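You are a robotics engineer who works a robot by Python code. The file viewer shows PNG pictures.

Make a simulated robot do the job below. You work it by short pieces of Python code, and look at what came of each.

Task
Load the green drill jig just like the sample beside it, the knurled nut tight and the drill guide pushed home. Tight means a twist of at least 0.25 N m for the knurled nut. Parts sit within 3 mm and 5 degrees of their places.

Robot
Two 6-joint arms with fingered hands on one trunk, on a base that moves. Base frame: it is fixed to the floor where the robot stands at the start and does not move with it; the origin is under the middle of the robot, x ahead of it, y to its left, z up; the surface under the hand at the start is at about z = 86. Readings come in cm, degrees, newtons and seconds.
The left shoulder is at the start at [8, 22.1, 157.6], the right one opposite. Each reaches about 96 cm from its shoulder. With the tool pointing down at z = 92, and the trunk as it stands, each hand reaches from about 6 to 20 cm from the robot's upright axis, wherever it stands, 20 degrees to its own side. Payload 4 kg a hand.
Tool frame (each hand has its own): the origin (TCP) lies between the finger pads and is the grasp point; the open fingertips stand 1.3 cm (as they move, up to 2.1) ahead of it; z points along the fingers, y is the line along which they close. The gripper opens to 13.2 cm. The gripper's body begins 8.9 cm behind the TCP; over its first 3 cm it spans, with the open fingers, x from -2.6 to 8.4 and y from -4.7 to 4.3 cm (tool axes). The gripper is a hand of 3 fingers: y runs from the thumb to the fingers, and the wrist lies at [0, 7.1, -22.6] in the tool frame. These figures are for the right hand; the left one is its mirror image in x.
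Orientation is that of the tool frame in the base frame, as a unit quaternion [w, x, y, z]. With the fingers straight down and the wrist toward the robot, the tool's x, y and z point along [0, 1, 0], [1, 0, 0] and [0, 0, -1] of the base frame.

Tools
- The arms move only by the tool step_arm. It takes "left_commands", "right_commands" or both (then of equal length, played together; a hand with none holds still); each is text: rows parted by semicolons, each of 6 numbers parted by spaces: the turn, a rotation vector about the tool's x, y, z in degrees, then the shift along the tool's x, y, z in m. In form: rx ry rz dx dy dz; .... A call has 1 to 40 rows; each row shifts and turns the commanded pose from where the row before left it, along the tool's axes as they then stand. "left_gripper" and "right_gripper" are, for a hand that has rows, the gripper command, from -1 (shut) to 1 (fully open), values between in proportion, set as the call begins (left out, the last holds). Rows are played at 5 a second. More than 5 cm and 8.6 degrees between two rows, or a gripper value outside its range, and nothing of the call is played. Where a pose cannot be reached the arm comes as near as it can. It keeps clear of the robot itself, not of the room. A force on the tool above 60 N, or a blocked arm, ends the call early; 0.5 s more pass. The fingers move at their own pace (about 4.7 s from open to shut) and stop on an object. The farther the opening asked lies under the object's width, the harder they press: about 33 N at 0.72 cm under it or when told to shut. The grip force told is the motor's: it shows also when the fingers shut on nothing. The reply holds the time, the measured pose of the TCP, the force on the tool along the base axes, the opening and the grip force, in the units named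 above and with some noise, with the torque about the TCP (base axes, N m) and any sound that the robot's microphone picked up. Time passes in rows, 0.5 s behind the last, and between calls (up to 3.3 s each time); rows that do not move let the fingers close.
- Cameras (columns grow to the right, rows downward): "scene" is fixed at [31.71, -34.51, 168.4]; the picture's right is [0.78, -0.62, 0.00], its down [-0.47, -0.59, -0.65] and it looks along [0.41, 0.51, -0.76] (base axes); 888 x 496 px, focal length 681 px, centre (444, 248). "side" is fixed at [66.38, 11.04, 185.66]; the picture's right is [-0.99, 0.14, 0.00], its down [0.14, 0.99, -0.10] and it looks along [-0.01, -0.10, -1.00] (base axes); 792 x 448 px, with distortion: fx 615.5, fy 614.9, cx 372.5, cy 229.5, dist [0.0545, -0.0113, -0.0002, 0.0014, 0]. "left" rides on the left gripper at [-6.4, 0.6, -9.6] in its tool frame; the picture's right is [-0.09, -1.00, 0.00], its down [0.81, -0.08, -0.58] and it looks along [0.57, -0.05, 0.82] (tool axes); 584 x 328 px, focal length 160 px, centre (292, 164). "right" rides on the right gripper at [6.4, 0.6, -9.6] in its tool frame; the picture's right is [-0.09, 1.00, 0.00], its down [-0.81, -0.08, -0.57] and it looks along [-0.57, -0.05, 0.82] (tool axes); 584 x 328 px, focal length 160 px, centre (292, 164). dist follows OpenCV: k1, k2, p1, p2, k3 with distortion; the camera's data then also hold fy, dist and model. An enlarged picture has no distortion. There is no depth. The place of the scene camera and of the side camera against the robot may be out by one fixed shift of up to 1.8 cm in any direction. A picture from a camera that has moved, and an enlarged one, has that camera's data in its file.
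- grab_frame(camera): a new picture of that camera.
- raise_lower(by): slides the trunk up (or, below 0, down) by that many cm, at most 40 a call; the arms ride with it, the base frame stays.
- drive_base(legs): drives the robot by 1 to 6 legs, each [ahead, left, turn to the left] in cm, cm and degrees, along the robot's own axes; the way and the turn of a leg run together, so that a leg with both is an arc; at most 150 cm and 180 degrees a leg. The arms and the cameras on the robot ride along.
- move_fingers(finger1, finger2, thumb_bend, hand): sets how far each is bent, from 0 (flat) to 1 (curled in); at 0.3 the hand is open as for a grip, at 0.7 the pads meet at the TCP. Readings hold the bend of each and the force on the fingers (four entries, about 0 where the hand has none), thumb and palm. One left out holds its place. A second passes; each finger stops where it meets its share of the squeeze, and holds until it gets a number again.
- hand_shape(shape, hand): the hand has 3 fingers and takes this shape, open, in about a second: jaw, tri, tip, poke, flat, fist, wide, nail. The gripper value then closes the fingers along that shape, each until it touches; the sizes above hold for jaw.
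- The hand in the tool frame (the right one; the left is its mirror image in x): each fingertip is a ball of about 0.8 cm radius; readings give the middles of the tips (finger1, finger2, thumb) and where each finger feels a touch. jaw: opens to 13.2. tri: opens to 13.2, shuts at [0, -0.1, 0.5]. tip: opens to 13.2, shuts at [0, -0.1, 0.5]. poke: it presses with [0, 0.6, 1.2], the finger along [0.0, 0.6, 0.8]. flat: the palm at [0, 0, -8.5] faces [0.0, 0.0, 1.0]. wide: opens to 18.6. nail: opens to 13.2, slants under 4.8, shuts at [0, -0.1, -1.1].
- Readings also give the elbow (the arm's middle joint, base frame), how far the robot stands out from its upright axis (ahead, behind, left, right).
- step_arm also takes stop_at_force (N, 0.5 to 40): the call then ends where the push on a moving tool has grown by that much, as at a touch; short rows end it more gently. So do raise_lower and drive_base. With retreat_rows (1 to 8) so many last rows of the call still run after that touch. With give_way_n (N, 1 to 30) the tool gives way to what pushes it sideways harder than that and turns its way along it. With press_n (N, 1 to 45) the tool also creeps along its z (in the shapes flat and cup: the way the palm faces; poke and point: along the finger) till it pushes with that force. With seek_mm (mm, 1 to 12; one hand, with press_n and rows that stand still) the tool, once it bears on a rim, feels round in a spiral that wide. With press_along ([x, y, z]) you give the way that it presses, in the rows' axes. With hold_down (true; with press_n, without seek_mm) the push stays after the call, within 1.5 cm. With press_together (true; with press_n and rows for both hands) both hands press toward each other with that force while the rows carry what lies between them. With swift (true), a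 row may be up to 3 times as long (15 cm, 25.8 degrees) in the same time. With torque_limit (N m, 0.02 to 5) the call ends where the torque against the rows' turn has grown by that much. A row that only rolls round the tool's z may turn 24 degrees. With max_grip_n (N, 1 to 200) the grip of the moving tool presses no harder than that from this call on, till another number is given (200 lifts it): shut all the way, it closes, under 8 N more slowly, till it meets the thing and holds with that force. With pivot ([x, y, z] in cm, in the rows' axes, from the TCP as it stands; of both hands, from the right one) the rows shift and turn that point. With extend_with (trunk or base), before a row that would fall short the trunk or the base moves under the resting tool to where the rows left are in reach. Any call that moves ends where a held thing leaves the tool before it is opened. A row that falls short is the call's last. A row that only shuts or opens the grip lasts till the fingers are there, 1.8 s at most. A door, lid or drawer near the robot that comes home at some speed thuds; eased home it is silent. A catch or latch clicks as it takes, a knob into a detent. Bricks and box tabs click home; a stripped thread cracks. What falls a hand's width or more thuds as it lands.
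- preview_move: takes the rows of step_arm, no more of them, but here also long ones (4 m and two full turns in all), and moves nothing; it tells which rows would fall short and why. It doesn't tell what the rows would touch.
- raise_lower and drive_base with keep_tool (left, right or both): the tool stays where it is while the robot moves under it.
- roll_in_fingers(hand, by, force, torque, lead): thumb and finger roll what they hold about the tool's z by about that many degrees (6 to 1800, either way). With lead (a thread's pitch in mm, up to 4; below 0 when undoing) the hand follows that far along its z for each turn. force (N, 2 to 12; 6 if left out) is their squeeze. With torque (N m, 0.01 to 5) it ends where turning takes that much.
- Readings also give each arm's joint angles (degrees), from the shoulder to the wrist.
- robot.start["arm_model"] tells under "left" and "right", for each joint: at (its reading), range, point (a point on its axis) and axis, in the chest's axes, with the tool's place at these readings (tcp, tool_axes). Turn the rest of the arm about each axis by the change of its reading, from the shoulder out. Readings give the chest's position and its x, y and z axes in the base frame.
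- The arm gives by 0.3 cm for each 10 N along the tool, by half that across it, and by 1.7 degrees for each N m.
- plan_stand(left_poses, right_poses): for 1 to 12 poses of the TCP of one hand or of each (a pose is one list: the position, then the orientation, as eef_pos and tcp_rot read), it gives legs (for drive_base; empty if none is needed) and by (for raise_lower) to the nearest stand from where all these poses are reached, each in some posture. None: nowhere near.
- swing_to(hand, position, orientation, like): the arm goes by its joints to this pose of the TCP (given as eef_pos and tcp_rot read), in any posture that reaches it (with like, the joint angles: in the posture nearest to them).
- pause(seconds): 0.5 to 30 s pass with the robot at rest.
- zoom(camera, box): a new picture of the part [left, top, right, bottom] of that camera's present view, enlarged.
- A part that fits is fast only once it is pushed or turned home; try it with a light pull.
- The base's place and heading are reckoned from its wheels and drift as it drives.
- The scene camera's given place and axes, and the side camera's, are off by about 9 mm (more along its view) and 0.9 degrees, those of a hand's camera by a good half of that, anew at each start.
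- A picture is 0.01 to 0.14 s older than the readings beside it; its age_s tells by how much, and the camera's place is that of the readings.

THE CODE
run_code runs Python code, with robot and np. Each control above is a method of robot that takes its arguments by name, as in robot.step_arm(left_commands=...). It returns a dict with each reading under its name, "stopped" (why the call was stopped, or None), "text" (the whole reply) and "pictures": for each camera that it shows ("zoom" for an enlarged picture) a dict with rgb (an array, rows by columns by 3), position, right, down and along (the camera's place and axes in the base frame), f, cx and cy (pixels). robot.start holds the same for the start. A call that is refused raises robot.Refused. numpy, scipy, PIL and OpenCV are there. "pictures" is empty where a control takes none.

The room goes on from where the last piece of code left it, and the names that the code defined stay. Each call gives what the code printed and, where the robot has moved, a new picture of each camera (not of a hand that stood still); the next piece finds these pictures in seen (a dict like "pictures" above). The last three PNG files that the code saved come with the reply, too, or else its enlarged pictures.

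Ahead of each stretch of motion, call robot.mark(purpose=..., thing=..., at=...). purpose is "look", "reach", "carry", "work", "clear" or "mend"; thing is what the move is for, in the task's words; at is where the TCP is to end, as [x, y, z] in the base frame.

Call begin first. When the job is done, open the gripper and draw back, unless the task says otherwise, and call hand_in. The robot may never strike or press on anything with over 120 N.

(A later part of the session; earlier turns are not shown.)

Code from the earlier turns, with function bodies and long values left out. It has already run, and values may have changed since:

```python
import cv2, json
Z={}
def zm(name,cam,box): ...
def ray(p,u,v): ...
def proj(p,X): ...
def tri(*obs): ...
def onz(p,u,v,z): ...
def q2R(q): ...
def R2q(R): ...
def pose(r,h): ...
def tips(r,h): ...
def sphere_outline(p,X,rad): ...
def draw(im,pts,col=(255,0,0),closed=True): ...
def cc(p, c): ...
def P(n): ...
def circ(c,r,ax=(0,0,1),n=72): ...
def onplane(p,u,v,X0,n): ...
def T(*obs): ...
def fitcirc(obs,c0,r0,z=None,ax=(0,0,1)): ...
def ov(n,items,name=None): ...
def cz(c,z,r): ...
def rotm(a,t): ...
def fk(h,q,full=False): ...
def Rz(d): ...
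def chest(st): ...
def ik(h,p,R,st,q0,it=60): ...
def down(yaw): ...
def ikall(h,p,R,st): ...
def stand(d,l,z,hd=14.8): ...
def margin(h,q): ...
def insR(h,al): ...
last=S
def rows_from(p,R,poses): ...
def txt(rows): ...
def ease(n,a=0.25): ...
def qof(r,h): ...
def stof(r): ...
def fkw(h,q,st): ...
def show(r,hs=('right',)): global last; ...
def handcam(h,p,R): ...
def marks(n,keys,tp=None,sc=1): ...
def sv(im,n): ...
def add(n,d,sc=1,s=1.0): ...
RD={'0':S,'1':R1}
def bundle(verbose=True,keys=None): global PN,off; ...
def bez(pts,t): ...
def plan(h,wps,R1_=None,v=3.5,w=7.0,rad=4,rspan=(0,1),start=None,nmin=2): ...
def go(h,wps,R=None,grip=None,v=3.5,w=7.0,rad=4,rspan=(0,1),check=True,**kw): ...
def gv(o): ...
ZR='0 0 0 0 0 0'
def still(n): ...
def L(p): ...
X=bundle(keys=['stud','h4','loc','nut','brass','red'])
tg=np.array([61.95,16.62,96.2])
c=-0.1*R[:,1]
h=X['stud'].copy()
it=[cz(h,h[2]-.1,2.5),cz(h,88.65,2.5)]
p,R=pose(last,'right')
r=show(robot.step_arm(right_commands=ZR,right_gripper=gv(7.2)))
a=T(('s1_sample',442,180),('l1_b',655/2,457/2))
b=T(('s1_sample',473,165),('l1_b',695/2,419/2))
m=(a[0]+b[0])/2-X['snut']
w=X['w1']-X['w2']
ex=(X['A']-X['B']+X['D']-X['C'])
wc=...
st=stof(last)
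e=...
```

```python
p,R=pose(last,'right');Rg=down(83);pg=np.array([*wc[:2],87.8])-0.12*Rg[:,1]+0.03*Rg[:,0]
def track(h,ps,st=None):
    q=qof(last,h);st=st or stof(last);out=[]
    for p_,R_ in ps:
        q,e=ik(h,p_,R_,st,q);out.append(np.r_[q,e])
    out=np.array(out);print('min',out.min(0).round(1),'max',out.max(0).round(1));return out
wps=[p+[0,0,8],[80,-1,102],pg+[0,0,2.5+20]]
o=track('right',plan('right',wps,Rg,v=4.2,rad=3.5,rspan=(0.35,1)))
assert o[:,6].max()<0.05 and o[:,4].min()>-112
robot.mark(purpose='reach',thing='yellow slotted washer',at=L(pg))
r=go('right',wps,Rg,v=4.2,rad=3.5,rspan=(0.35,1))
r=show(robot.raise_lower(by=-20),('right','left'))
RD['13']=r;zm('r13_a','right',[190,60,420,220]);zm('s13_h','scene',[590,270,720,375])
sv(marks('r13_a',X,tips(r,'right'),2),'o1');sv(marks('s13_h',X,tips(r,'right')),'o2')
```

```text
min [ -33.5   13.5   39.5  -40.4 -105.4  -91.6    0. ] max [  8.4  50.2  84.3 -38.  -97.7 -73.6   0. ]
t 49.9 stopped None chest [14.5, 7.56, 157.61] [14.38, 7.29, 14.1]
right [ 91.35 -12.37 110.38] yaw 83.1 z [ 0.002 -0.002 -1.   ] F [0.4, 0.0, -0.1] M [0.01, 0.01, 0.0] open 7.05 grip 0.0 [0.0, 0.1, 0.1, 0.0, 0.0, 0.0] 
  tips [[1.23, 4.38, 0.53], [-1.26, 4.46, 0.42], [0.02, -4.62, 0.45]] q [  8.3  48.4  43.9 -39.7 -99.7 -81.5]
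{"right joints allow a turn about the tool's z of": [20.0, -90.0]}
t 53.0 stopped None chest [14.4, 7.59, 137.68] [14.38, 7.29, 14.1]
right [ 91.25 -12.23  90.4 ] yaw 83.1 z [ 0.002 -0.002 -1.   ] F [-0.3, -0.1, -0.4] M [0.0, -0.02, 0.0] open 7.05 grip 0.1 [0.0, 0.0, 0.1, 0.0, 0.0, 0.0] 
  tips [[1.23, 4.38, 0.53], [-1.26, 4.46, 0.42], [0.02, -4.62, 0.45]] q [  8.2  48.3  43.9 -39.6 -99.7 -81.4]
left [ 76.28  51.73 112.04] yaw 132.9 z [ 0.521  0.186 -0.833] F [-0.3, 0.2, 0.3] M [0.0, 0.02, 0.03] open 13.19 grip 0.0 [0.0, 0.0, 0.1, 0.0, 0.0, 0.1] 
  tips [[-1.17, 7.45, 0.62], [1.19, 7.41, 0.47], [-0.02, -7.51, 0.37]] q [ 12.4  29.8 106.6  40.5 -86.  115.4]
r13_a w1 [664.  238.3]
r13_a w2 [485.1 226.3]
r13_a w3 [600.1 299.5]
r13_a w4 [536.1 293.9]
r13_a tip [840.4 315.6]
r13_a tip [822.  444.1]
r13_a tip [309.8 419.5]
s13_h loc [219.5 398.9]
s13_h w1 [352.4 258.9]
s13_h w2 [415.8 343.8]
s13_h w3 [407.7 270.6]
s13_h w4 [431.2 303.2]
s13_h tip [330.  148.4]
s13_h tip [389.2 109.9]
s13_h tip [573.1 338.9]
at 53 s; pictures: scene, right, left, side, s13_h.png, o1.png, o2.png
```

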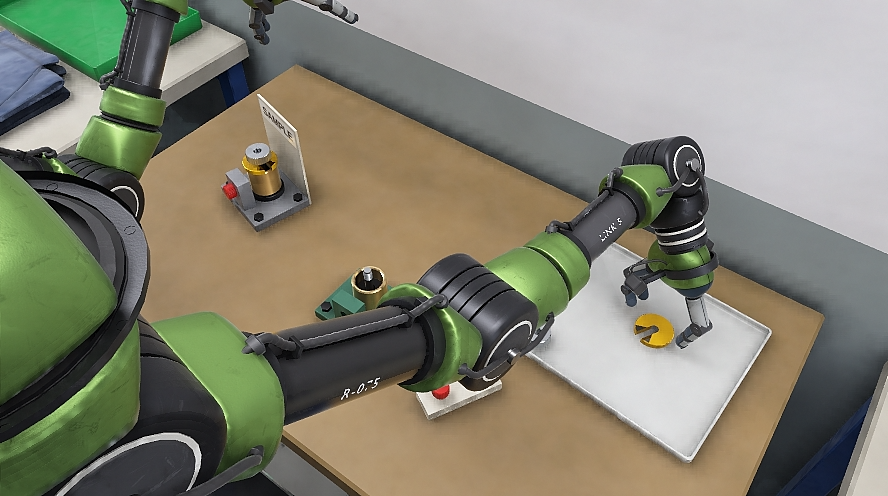

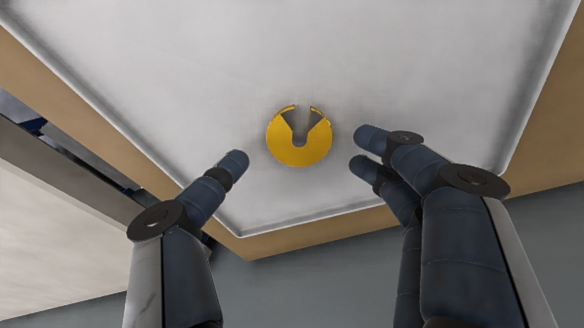

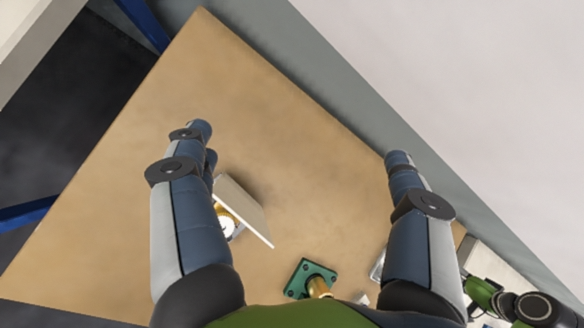

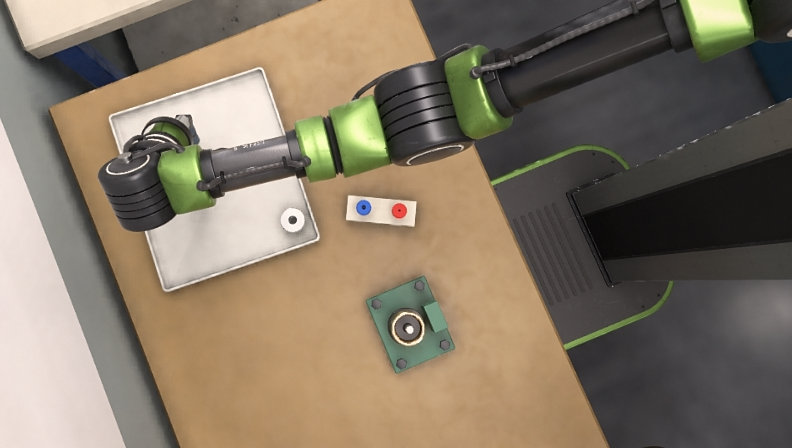

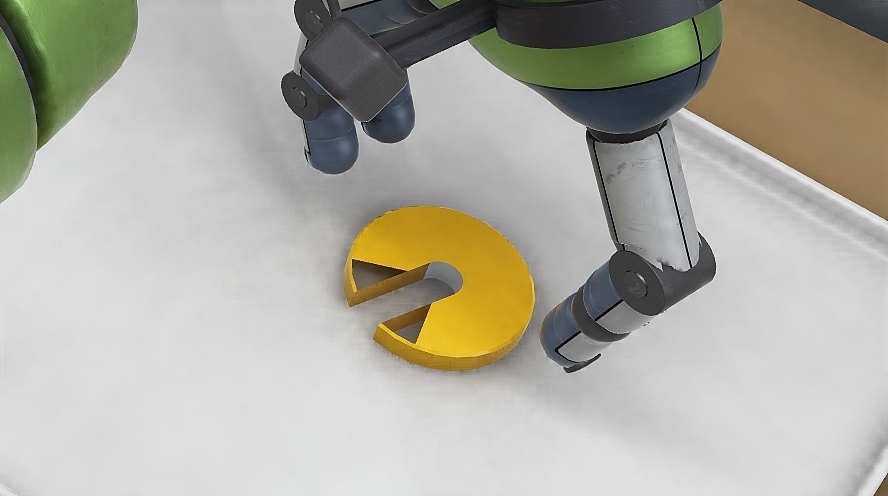

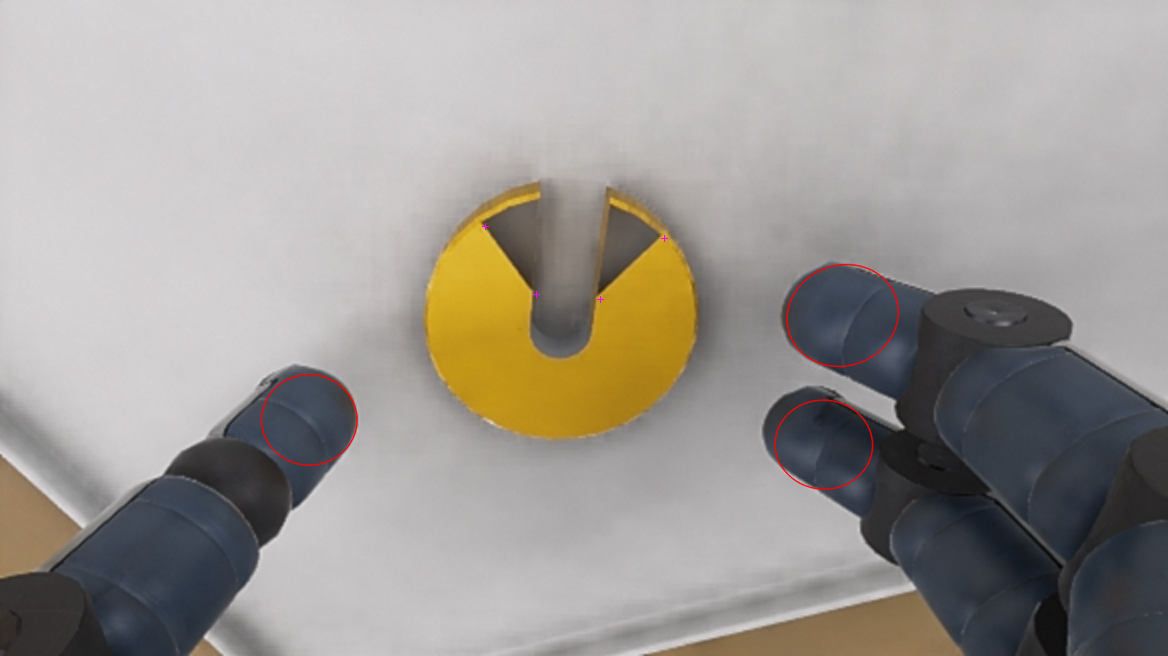

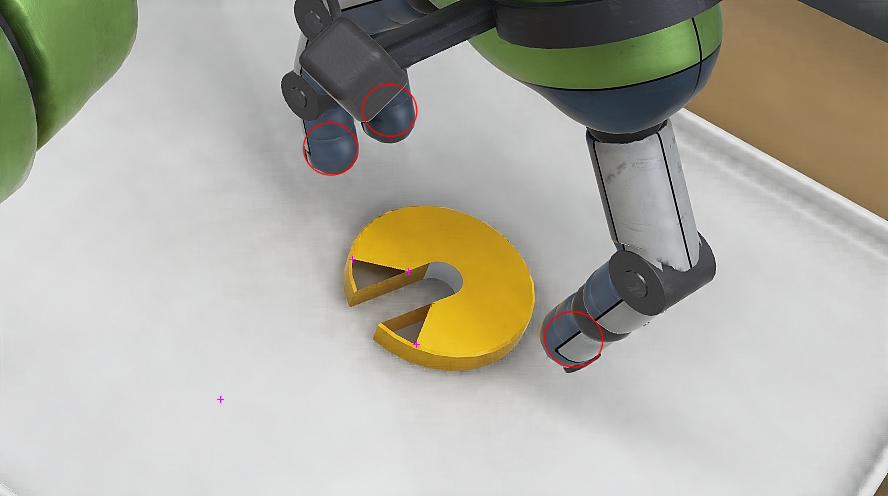

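```python
add('r13_a',dict(w1=(662,235),w2=(482,223),w3=(597,295),w4=(533,290)),2)
p,R=pose(last,'right')
r=go('right',[[pg[0]-0.03,pg[1]+0.05,87.4]],None,v=0.45,stop_at_force=3)
r=show(robot.step_arm(right_commands=still(8),right_gripper=-1,max_grip_n=10,press_n=3))
RD['14']=r;zm('r14_a','right',[190,60,420,220]);zm('s14_h','scene',[600,285,710,370])
sv(marks('r14_a',X,None,2),'o1');sv(Z['s14_h']['rgb'],'o2')
```

```text
t 55.3 stopped stopped in row 9 (right hand): the force on the tool changed by as much as was asked; the commanded pose now lies on the row's line, as far along as the tool got chest [14.43, 7.61, 137.67] [14.38, 7.29, 14.1]
right [ 91.37 -12.41  87.89] yaw 83.1 z [ 0.002 -0.    -1.   ] F [-0.5, 0.3, 0.6] M [0.03, -0.05, 0.01] open 7.06 grip 0.0 [0.0, 0.7, 0.0, 0.1, 0.0, 0.1] 
  tips [[1.23, 4.38, 0.53], [-1.26, 4.46, 0.42], [0.02, -4.62, 0.45]] q [  8.3  49.2  38.  -39.1 -95.7 -78.3]
{'right_touch': [None, [-1.11, 4.48, 1.4], None], "right joints allow a turn about the tool's z of": [10.0, -90.0], 'stopped in row 9 (right hand)': "the force on the tool changed by as much as was asked; the commanded pose now lies on the row's line, as far along as the tool got"}
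t 58.5 stopped None chest [14.39, 7.6, 137.68] [14.38, 7.29, 14.1]
right [ 91.35 -12.39  87.93] yaw 83.1 z [ 0.004 -0.002 -1.   ] F [-0.4, -1.4, 4.2] M [0.06, 0.01, 0.01] open 4.85 grip 9.6 [6.6, 4.8, 0.0, 0.0, 10.1, 0.0] 
  tips [[1.21, 3.29, 0.53], [-1.16, 3.4, 0.47], [-0.03, -3.23, 0.41]] q [  8.3  49.3  37.9 -39.1 -95.8 -78.2]
{'left_mean force': [0.17, 0.02, 0.11], 'right_mean force': [0.62, -0.84, 3.15], 'right_touch': [[1.04, 2.9, 0.79], [-1.06, 2.87, 0.65], [0.0, -2.61, 0.6]], "right joints allow a turn about the tool's z of": [10.0, -90.0]}
r14_a w1 [697.4 284.7]
r14_a w2 [478.4 270.6]
r14_a w3 [617.8 355.6]
r14_a w4 [540.4 349.1]
at 59 s; pictures: scene, right, side, s14_h.png, o1.png, o2.png
```

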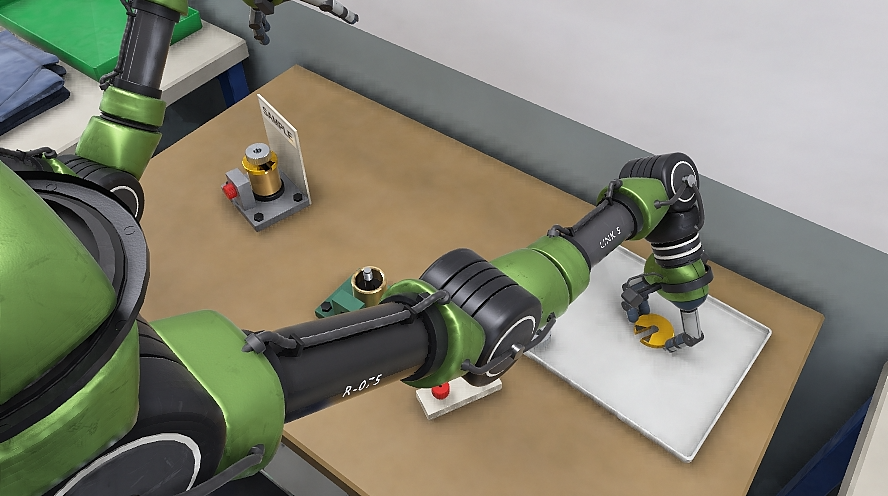

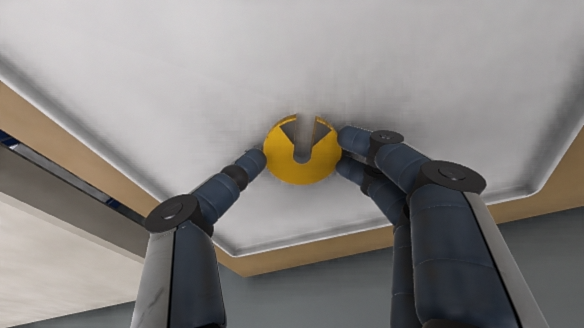

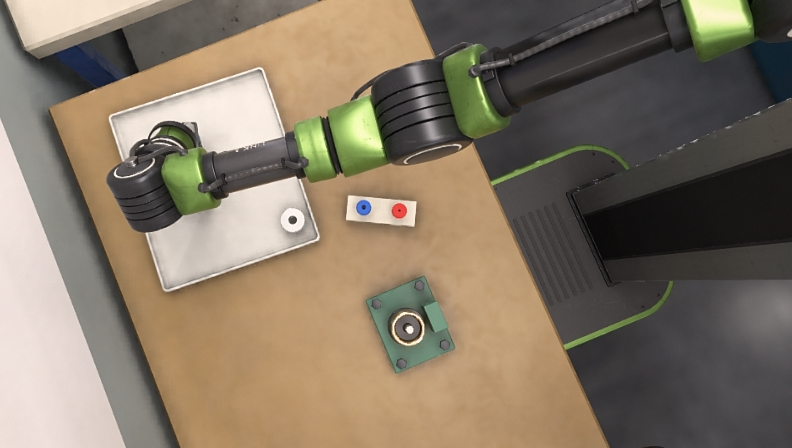

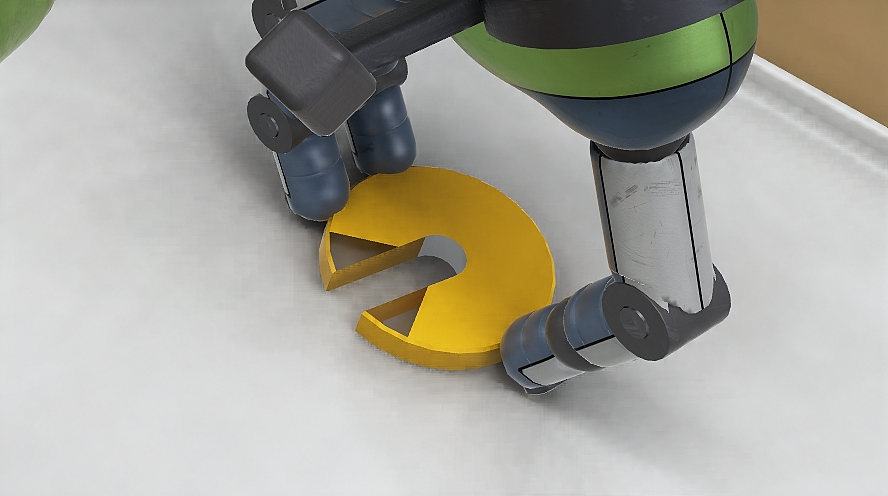

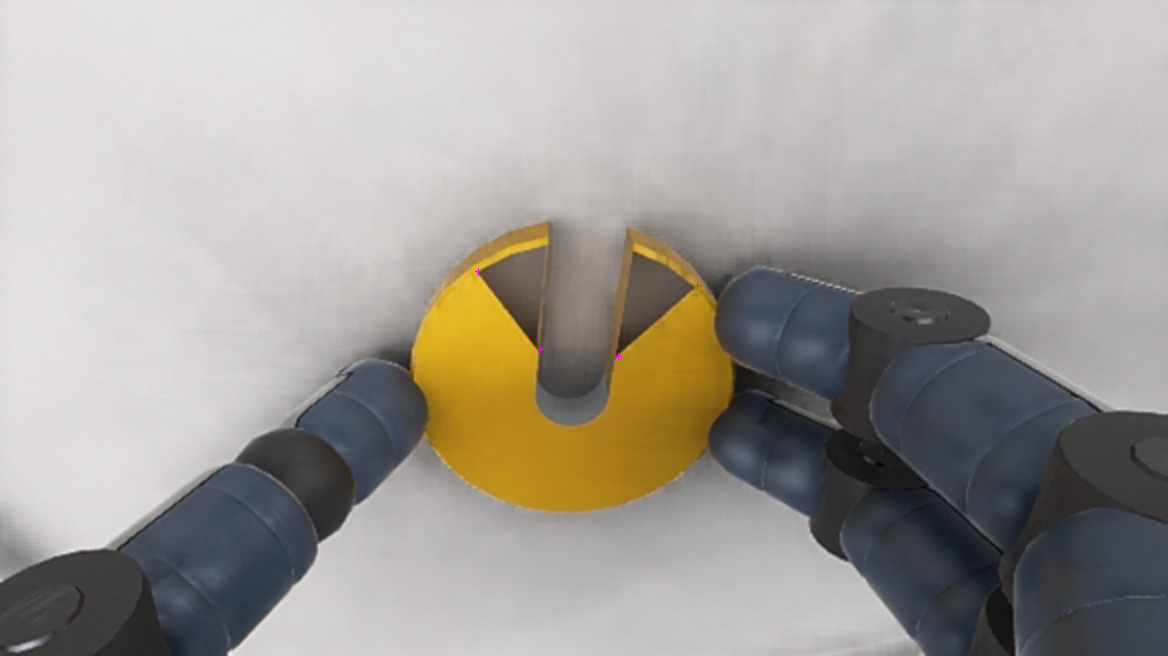

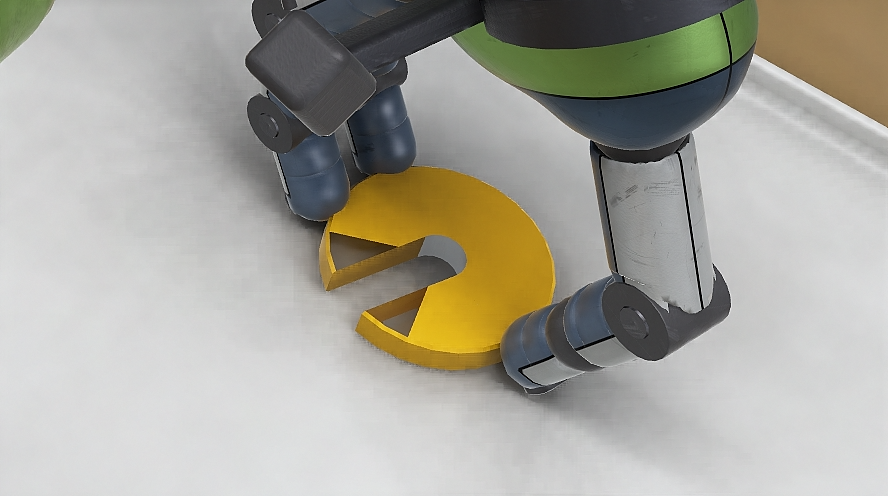

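```python
robot.mark(purpose='carry',thing='yellow slotted washer',at=[62.1,16.85,95.0])
p,R=pose(last,'right')
r=go('right',[p+[0,0,1.5]],None,v=0.6)
RD['15']=r;zm('r15_a','right',[190,60,420,220]);zm('s15_h','scene',[600,280,710,365])
sv(cv2.resize(Z['r15_a']['rgb'],None,fx=2,fy=2,interpolation=cv2.INTER_CUBIC),'o1')
```

```text
t 60.0 stopped None chest [14.45, 7.59, 137.67] [14.38, 7.29, 14.1]
right [ 91.25 -12.39  89.13] yaw 83.1 z [-0.    -0.002 -1.   ] F [0.9, 0.2, -1.6] M [0.0, 0.02, -0.02] open 3.82 grip 10.5 [3.9, 3.2, 0.1, 0.1, 6.6, 0.1] 
  tips [[1.18, 2.83, 0.53], [-1.2, 2.74, 0.52], [-0.04, -2.53, 0.32]] q [  8.3  48.5  41.7 -39.5 -98.1 -80.2]
{'right_touch': [[0.71, 2.77, 1.44], [-0.7, 2.82, 1.34], [-0.15, -2.7, 1.36]], "right joints allow a turn about the tool's z of": [20.0, -90.0]}
at 60 s; pictures: scene, right, side, r15_a.png, s15_h.png, o1.png
```

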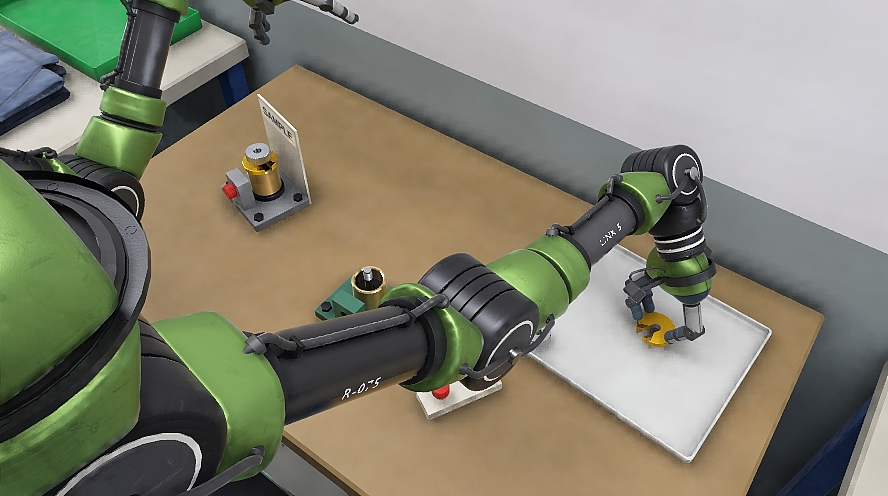

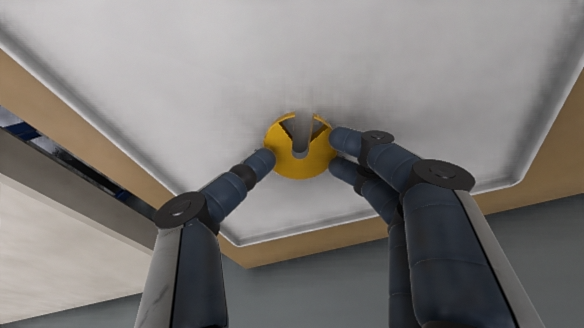

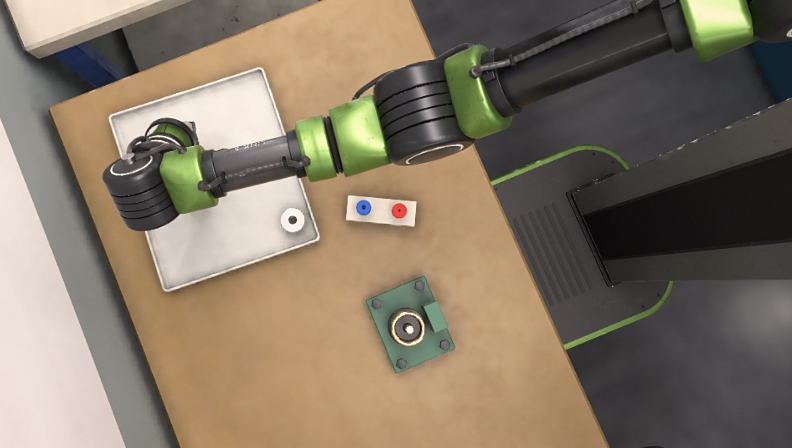

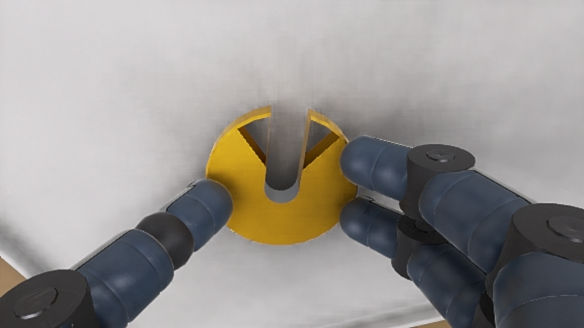

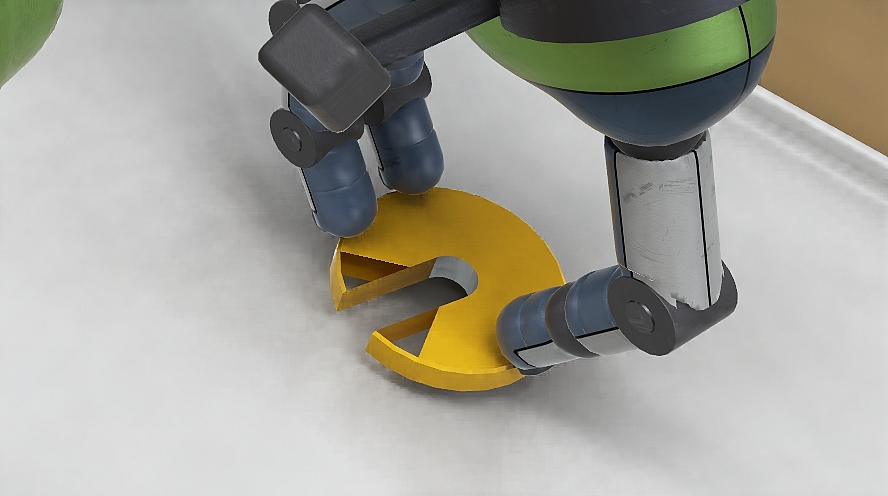

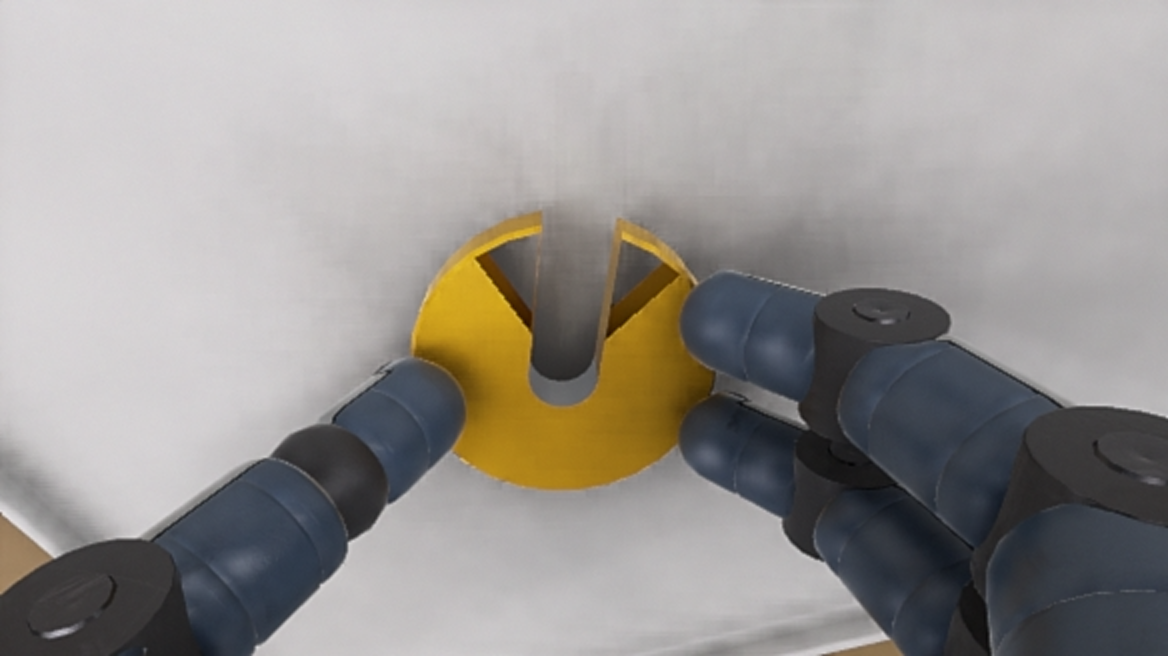

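```python
for k,a,b in [('w1',(340,251),(682,276)),('w2',(418,357),(475,259)),('w3',(409,267),(606,341)),('w4',(437,308),(531,333))]:
    print(k,*T(('s15_h',*a),('r15_a',b[0]/2,b[1]/2)),X[k])
print(T(('s15_h',337,311),('r15_a',619/2,217/2)),T(('s15_h',366,349),('r15_a',542/2,210/2)))
zm('s15_z','scene',[625,295,705,355]);print(last['text'])
```

```text
w1 [ 90.005 -10.081  87.519] [0.033 0.033] [ 89.677 -10.067  87.353]
w2 [ 88.81  -13.447  87.92 ] [0.055 0.055] [ 88.77  -13.304  87.352]
w3 [ 90.813 -11.552  87.785] [0.057 0.057] [ 90.659 -11.425  87.357]
w4 [ 90.291 -12.821  87.948] [0.067 0.067] [ 90.288 -12.649  87.346]
(array([ 88.995, -10.996,  86.871]), array([0.014, 0.014])) (array([ 88.513, -12.265,  87.136]), array([0.026, 0.026]))
time: 60.0
left_eef_pos: [76.45, 51.7, 111.93]
left_tcp_rot: [0.287, -0.382, 0.878, -0.018]
left_wrist_force: [-0.1, -0.2, 0.4]
left_moment: [-0.03, 0.0, 0.0]
left_opening: 13.19
left_finger_force: 0.1
left_shape: jaw
left_bend: [0.3, 0.3, 0.3]
left_finger forces: [0.0, 0.0, 0.1, 0.0, 0.0, 0.0]
left_fingertips: [[-1.17, 7.45, 0.62], [1.19, 7.41, 0.47], [-0.02, -7.51, 0.37]]
left_joint angles: [12.4, 29.8, 0.0, 106.6, 40.5, -86.0, 115.3]
left_elbow: [35.99, 40.63, 107.26]
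right_eef_pos: [91.25, -12.39, 89.13]
right_tcp_rot: [0.0, 0.06, 0.998, -0.001]
right_wrist_force: [0.9, 0.2, -1.6]
right_moment: [0.0, 0.02, -0.02]
right_opening: 3.82
right_finger_force: 10.5
right_shape: jaw
right_bend: [0.58, 0.58, 0.59]
right_finger forces: [3.9, 3.2, 0.1, 0.1, 6.6, 0.1]
right_fingertips: [[1.18, 2.83, 0.53], [-1.2, 2.74, 0.52], [-0.04, -2.53, 0.32]]
right_touch: [[0.71, 2.77, 1.44], [-0.7, 2.82, 1.34], [-0.15, -2.7, 1.36]]
right_joint angles: [8.3, 48.5, 0.0, 41.7, -39.5, -98.1, -80.2]
right_elbow: [57.43, -8.89, 115.79]
right joints allow a turn about the tool's z of: [20.0, -90.0]
trunk travel left (down, up): [-62.9, 21.1]
robot x, y, heading: [14.38, 7.29, 14.1]
stands out: [77.6, 29.0, 38.4, 44.8]
chest position: [14.45, 7.59, 137.67]
chest axes: [[0.9698, 0.244, -0.0037], [-0.244, 0.9698, 0.0001], [0.0036, 0.0008, 1.0]]
at 60 s; pictures: s15_z.png
```

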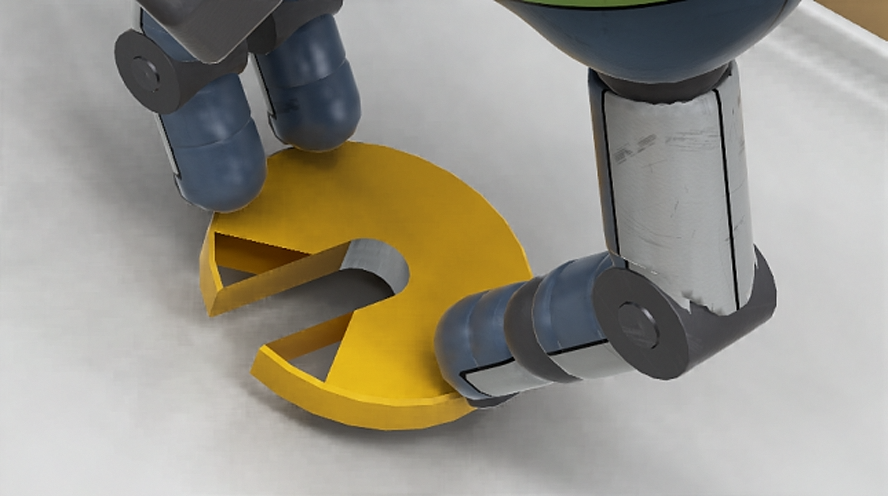

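```python
p,R=pose(last,'right')
robot.mark(purpose='mend',thing='yellow slotted washer',at=L(p+[0,0,-0.7]))
r=go('right',[p+[0,0,-0.7]],None,v=0.3,stop_at_force=3)
r=show(robot.step_arm(right_commands=ZR,right_gripper=gv(6.6)))
zm('s16_z','scene',[625,295,705,355])
```

```text
t 61.0 stopped None chest [14.55, 7.57, 137.66] [14.38, 7.29, 14.1]
right [ 91.18 -12.52  88.62] yaw 83.1 z [ 0.  0. -1.] F [-0.3, -0.2, -1.3] M [-0.02, -0.01, -0.04] open 3.83 grip 10.2 [3.9, 3.3, 0.1, 0.0, 6.7, 0.0] 
  tips [[1.18, 2.83, 0.53], [-1.2, 2.74, 0.52], [-0.04, -2.53, 0.32]] q [  8.4  48.8  40.1 -39.3 -97.  -79.4]
{'right_touch': [[0.8, 2.67, 1.36], [-0.72, 2.79, 1.39], [-0.11, -2.7, 1.45]], "right joints allow a turn about the tool's z of": [10.0, -90.0]}
t 61.9 stopped None chest [14.52, 7.57, 137.66] [14.38, 7.29, 14.1]
right [ 91.11 -12.44  88.5 ] yaw 83.1 z [-0.    -0.002 -1.   ] F [0.0, 0.3, -0.4] M [0.0, -0.02, 0.0] open 6.6 grip 0.0 [0.1, 0.0, 0.1, 0.1, 0.1, 0.1] 
  tips [[1.24, 4.05, 0.62], [-1.19, 4.11, 0.5], [-0.04, -4.16, 0.3]] q [  8.3  48.8  39.9 -39.3 -96.9 -79.2]
{'left_mean force': [0.07, 0.32, -0.01], 'right_mean force': [0.23, 0.08, -0.12], "right joints allow a turn about the tool's z of": [10.0, -90.0]}
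at 62 s; pictures: scene, right, side, s16_z.png
```

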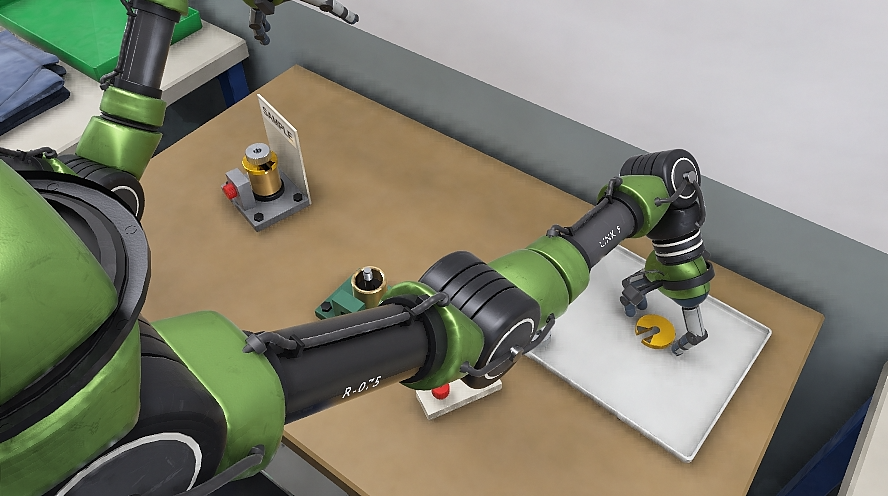

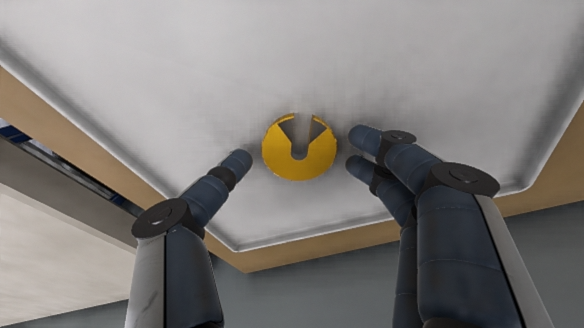

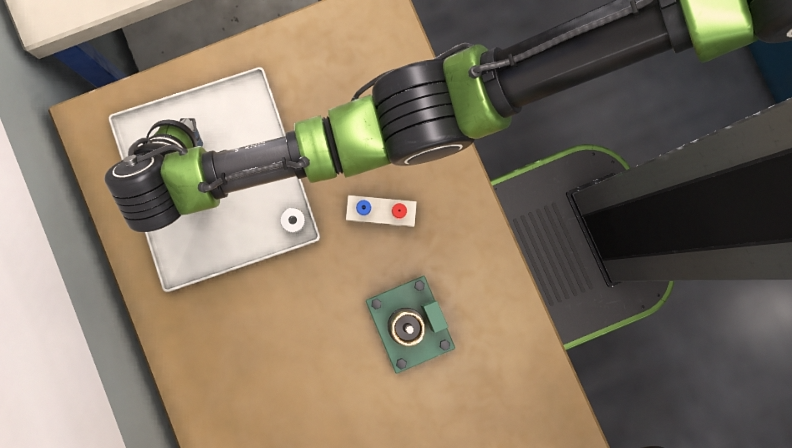

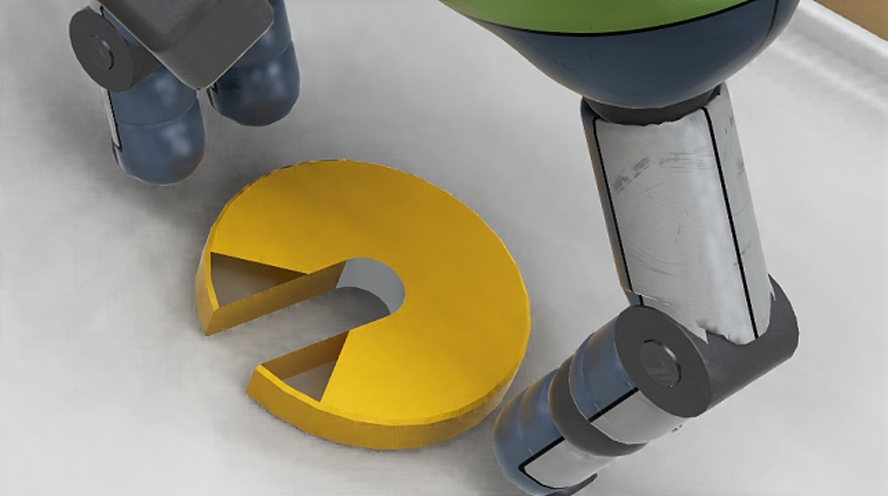

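```python
r=show(robot.hand_shape(shape='nail',hand='right'))
r=show(robot.step_arm(right_commands=still(10),right_gripper=gv(6.2)))
RD['17']=r;zm('r17_a','right',[190,60,420,220]);zm('s17_h','scene',[600,280,720,370])
sv(marks('r17_a',X,tips(r,'right'),2),'o1')
```

```text
t 62.8 stopped None chest [14.52, 7.57, 137.66] [14.38, 7.29, 14.1]
right [ 91.1  -12.45  88.51] yaw 83.1 z [-0.    -0.002 -1.   ] F [0.2, -0.5, 0.7] M [-0.01, -0.04, -0.02] open 13.04 grip 0.0 [0.0, 0.0, 0.0, 0.1, 0.1, 0.0] 
  tips [[1.18, 7.26, 0.44], [-1.15, 7.33, 0.61], [0.02, -7.43, 0.31]] q [  8.3  48.8  39.9 -39.3 -96.9 -79.2]
t 66.0 stopped None chest [14.52, 7.57, 137.66] [14.38, 7.29, 14.1]
right [ 91.1  -12.45  88.51] yaw 83.1 z [-0.    -0.002 -1.   ] F [-0.3, -0.8, 0.5] M [0.03, -0.01, 0.01] open 6.24 grip 0.0 [0.1, 0.0, 0.0, 0.0, 0.1, 0.0] 
  tips [[1.19, 3.87, -0.17], [-1.21, 3.89, -0.06], [0.04, -4.05, -0.16]] q [  8.3  48.8  39.9 -39.3 -96.9 -79.2]
{'left_mean force': [0.09, 0.11, -0.07], 'right_mean force': [-0.08, -0.08, 0.11], "right joints allow a turn about the tool's z of": [10.0, -90.0]}
r17_a w1 [689.9 274.6]
r17_a w2 [484.6 260.6]
r17_a w3 [615.3 341.8]
r17_a w4 [542.5 335.4]
r17_a tip [817.1 332.2]
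r17_a tip [793.  453.6]
r17_a tip [322.5 428.2]
at 66 s; pictures: scene, right, side, r17_a.png, s17_h.png, o1.png
```

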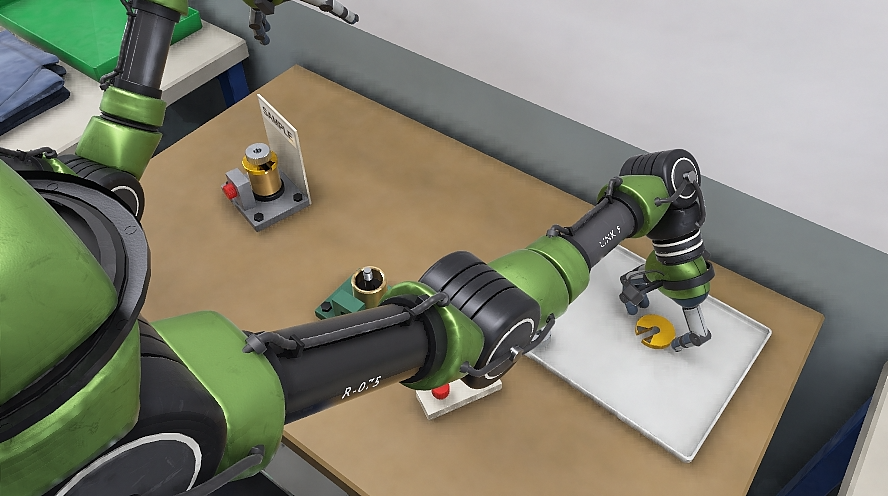

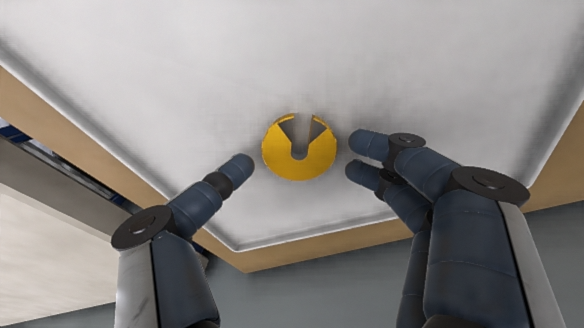

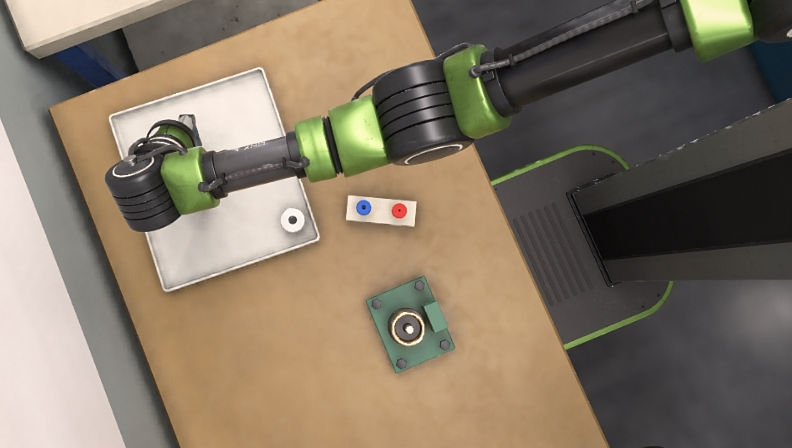

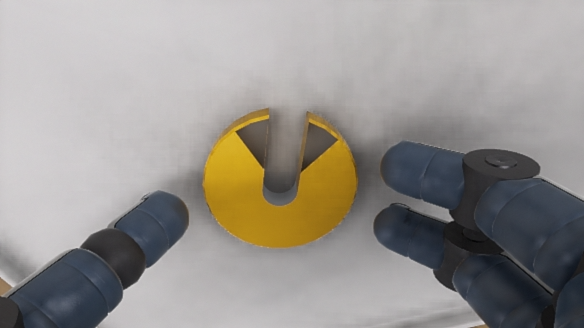

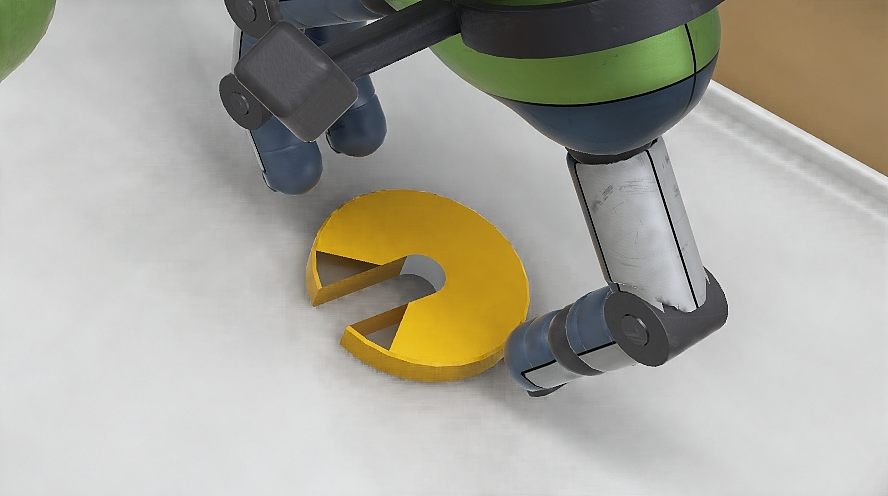

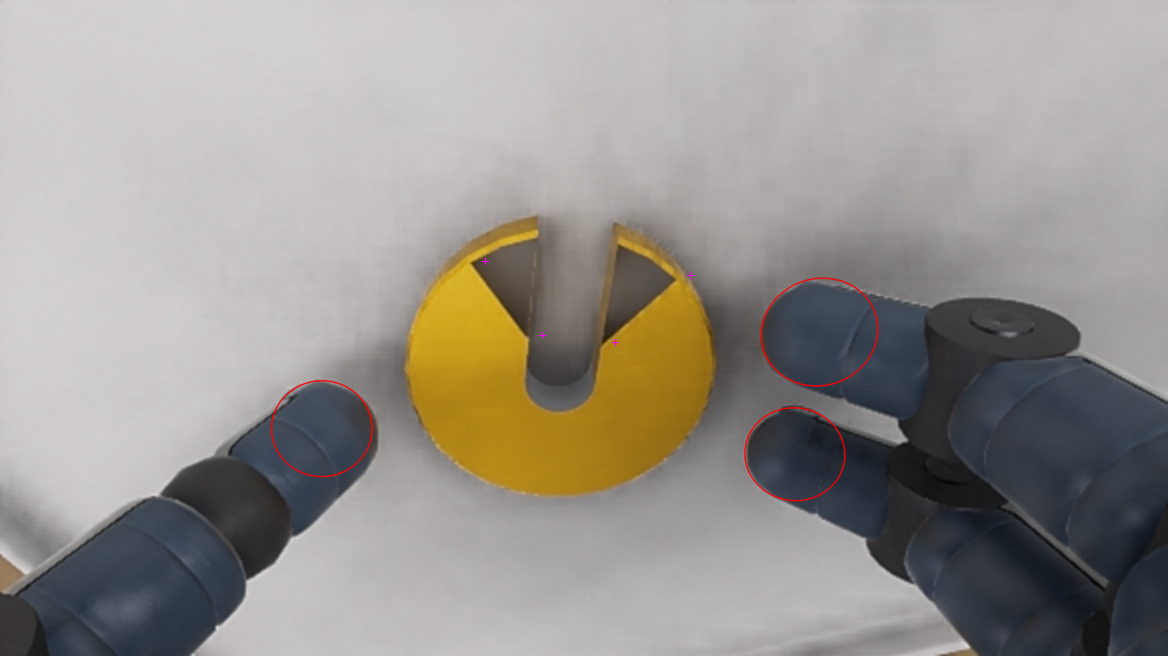

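```python
p,R=pose(last,'right')
robot.mark(purpose='mend',thing='yellow slotted washer',at=L(p+[0.15,-0.1,-2.0]))
r=go('right',[p+[0.15,-0.1,-0.7],p+[0.15,-0.1,-2.3]],None,grip=gv(5.5),v=0.35,rad=0.3,stop_at_force=4)
zm('s18_h','scene',[600,285,720,375])
RD['18']=r;zm('r18_a','right',[190,60,420,220])
```

```text
t 68.1 stopped stopped in row 8 (right hand): the force on the tool changed by as much as was asked; the commanded pose now lies on the row's line, as far along as the tool got chest [14.53, 7.57, 137.66] [14.38, 7.29, 14.1]
right [ 91.46 -12.47  86.92] yaw 83.1 z [-0.    -0.004 -1.   ] F [-0.9, 0.3, 0.3] M [-0.05, 0.01, -0.03] open 5.64 grip 8.8 [2.1, 1.4, 0.0, 0.0, 3.9, 0.0] 
  tips [[1.21, 3.26, -0.5], [-1.2, 3.24, -0.37], [0.0, -3.16, -0.7]] q [  8.4  50.7  33.9 -39.2 -93.7 -76.6]
{'right_touch': [[0.93, 2.66, -0.26], [-0.91, 2.72, -0.25], [-0.02, -2.68, -0.35]], "right joints allow a turn about the tool's z of": [10.0, -90.0], 'stopped in row 8 (right hand)': "the force on the tool changed by as much as was asked; the commanded pose now lies on the row's line, as far along as the tool got"}
at 68 s; pictures: scene, right, side, s18_h.png, r18_a.png
```

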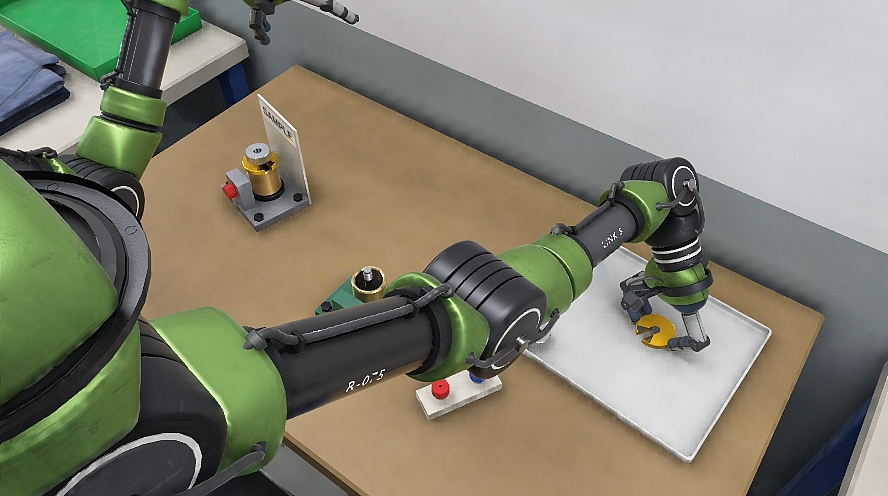

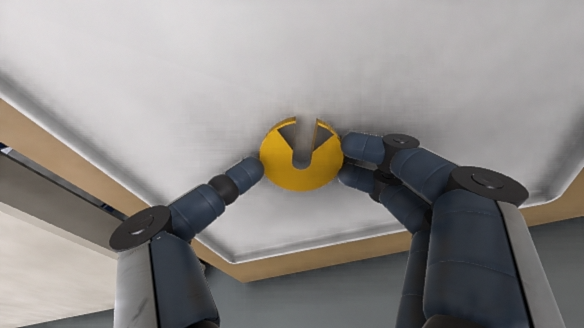

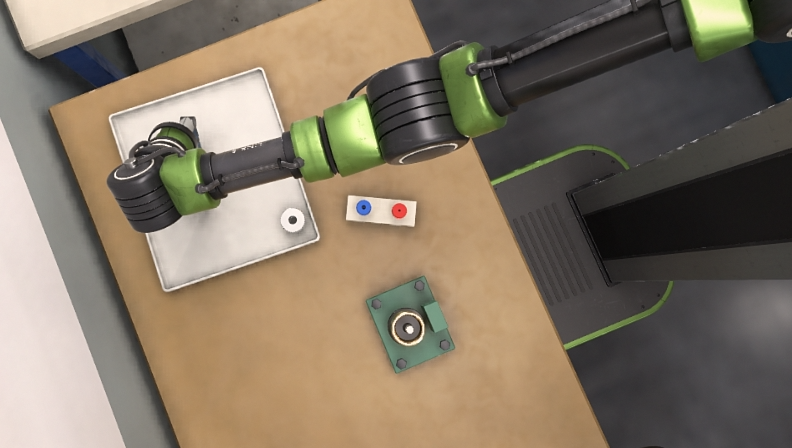

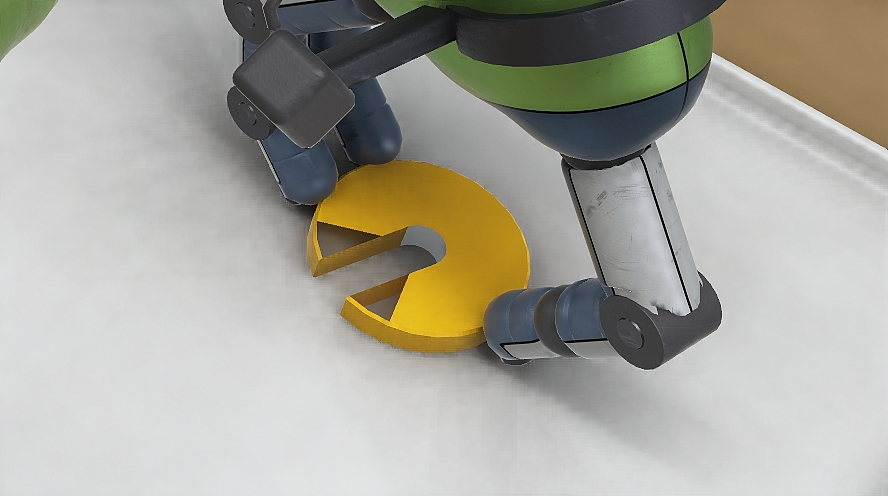

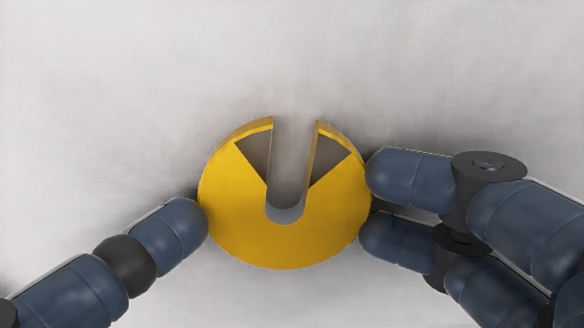

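```python
r=show(robot.step_arm(right_commands='-1.1 0 0 0 0 0; -1.1 0 0 0 0 0; '+still(3),pivot=[0,3.0,0.4],press_n=6))
r=show(robot.step_arm(right_commands=still(5),right_gripper=-1,max_grip_n=16,press_n=6))
zm('s19_h','scene',[615,295,715,365])
RD['19']=r;zm('r19_a','right',[190,60,420,220])
```

```text
t 69.6 stopped None chest [14.31, 7.67, 137.56] [14.38, 7.29, 14.1]
right [ 91.45 -12.53  86.69] yaw 83.1 z [ 0.006  0.038 -0.999] F [0.3, 0.6, 4.9] M [-0.14, -0.01, -0.04] open 5.44 grip 0.6 [0.2, 0.1, 0.1, 0.0, 5.2, 0.0] 
  tips [[1.19, 3.53, -0.58], [-1.15, 3.54, -0.61], [-0.05, -3.34, -0.94]] q [  9.2  50.   35.1 -37.  -93.  -77.4]
{'left_mean force': [0.25, 0.04, -0.02], 'right_mean force': [-0.22, 0.03, 3.77], 'right_touch': [None, None, [0.12, -3.21, 0.0]], "right joints allow a turn about the tool's z of": [10.0, -90.0]}
t 71.6 stopped None chest [14.35, 7.65, 137.55] [14.38, 7.29, 14.1]
right [ 91.39 -12.44  86.57] yaw 83.1 z [ 0.006  0.04  -0.999] F [0.4, -0.6, 5.9] M [-0.07, -0.01, -0.01] open 5.22 grip 15.8 [6.9, 6.6, 0.0, 0.0, 14.9, 0.0] 
  tips [[1.21, 3.35, -0.76], [-1.2, 3.36, -0.78], [0.02, -3.17, -1.0]] q [  9.2  50.   34.8 -36.9 -92.8 -77.2]
{'left_mean force': [0.0, 0.03, -0.12], 'right_mean force': [-0.31, -0.51, 5.13], 'right_touch': [[1.03, 2.77, -0.72], [-1.08, 2.64, -0.67], [0.06, -2.73, -0.8]], "right joints allow a turn about the tool's z of": [10.0, -90.0]}
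at 72 s; pictures: scene, right, side, s19_h.png, r19_a.png
```

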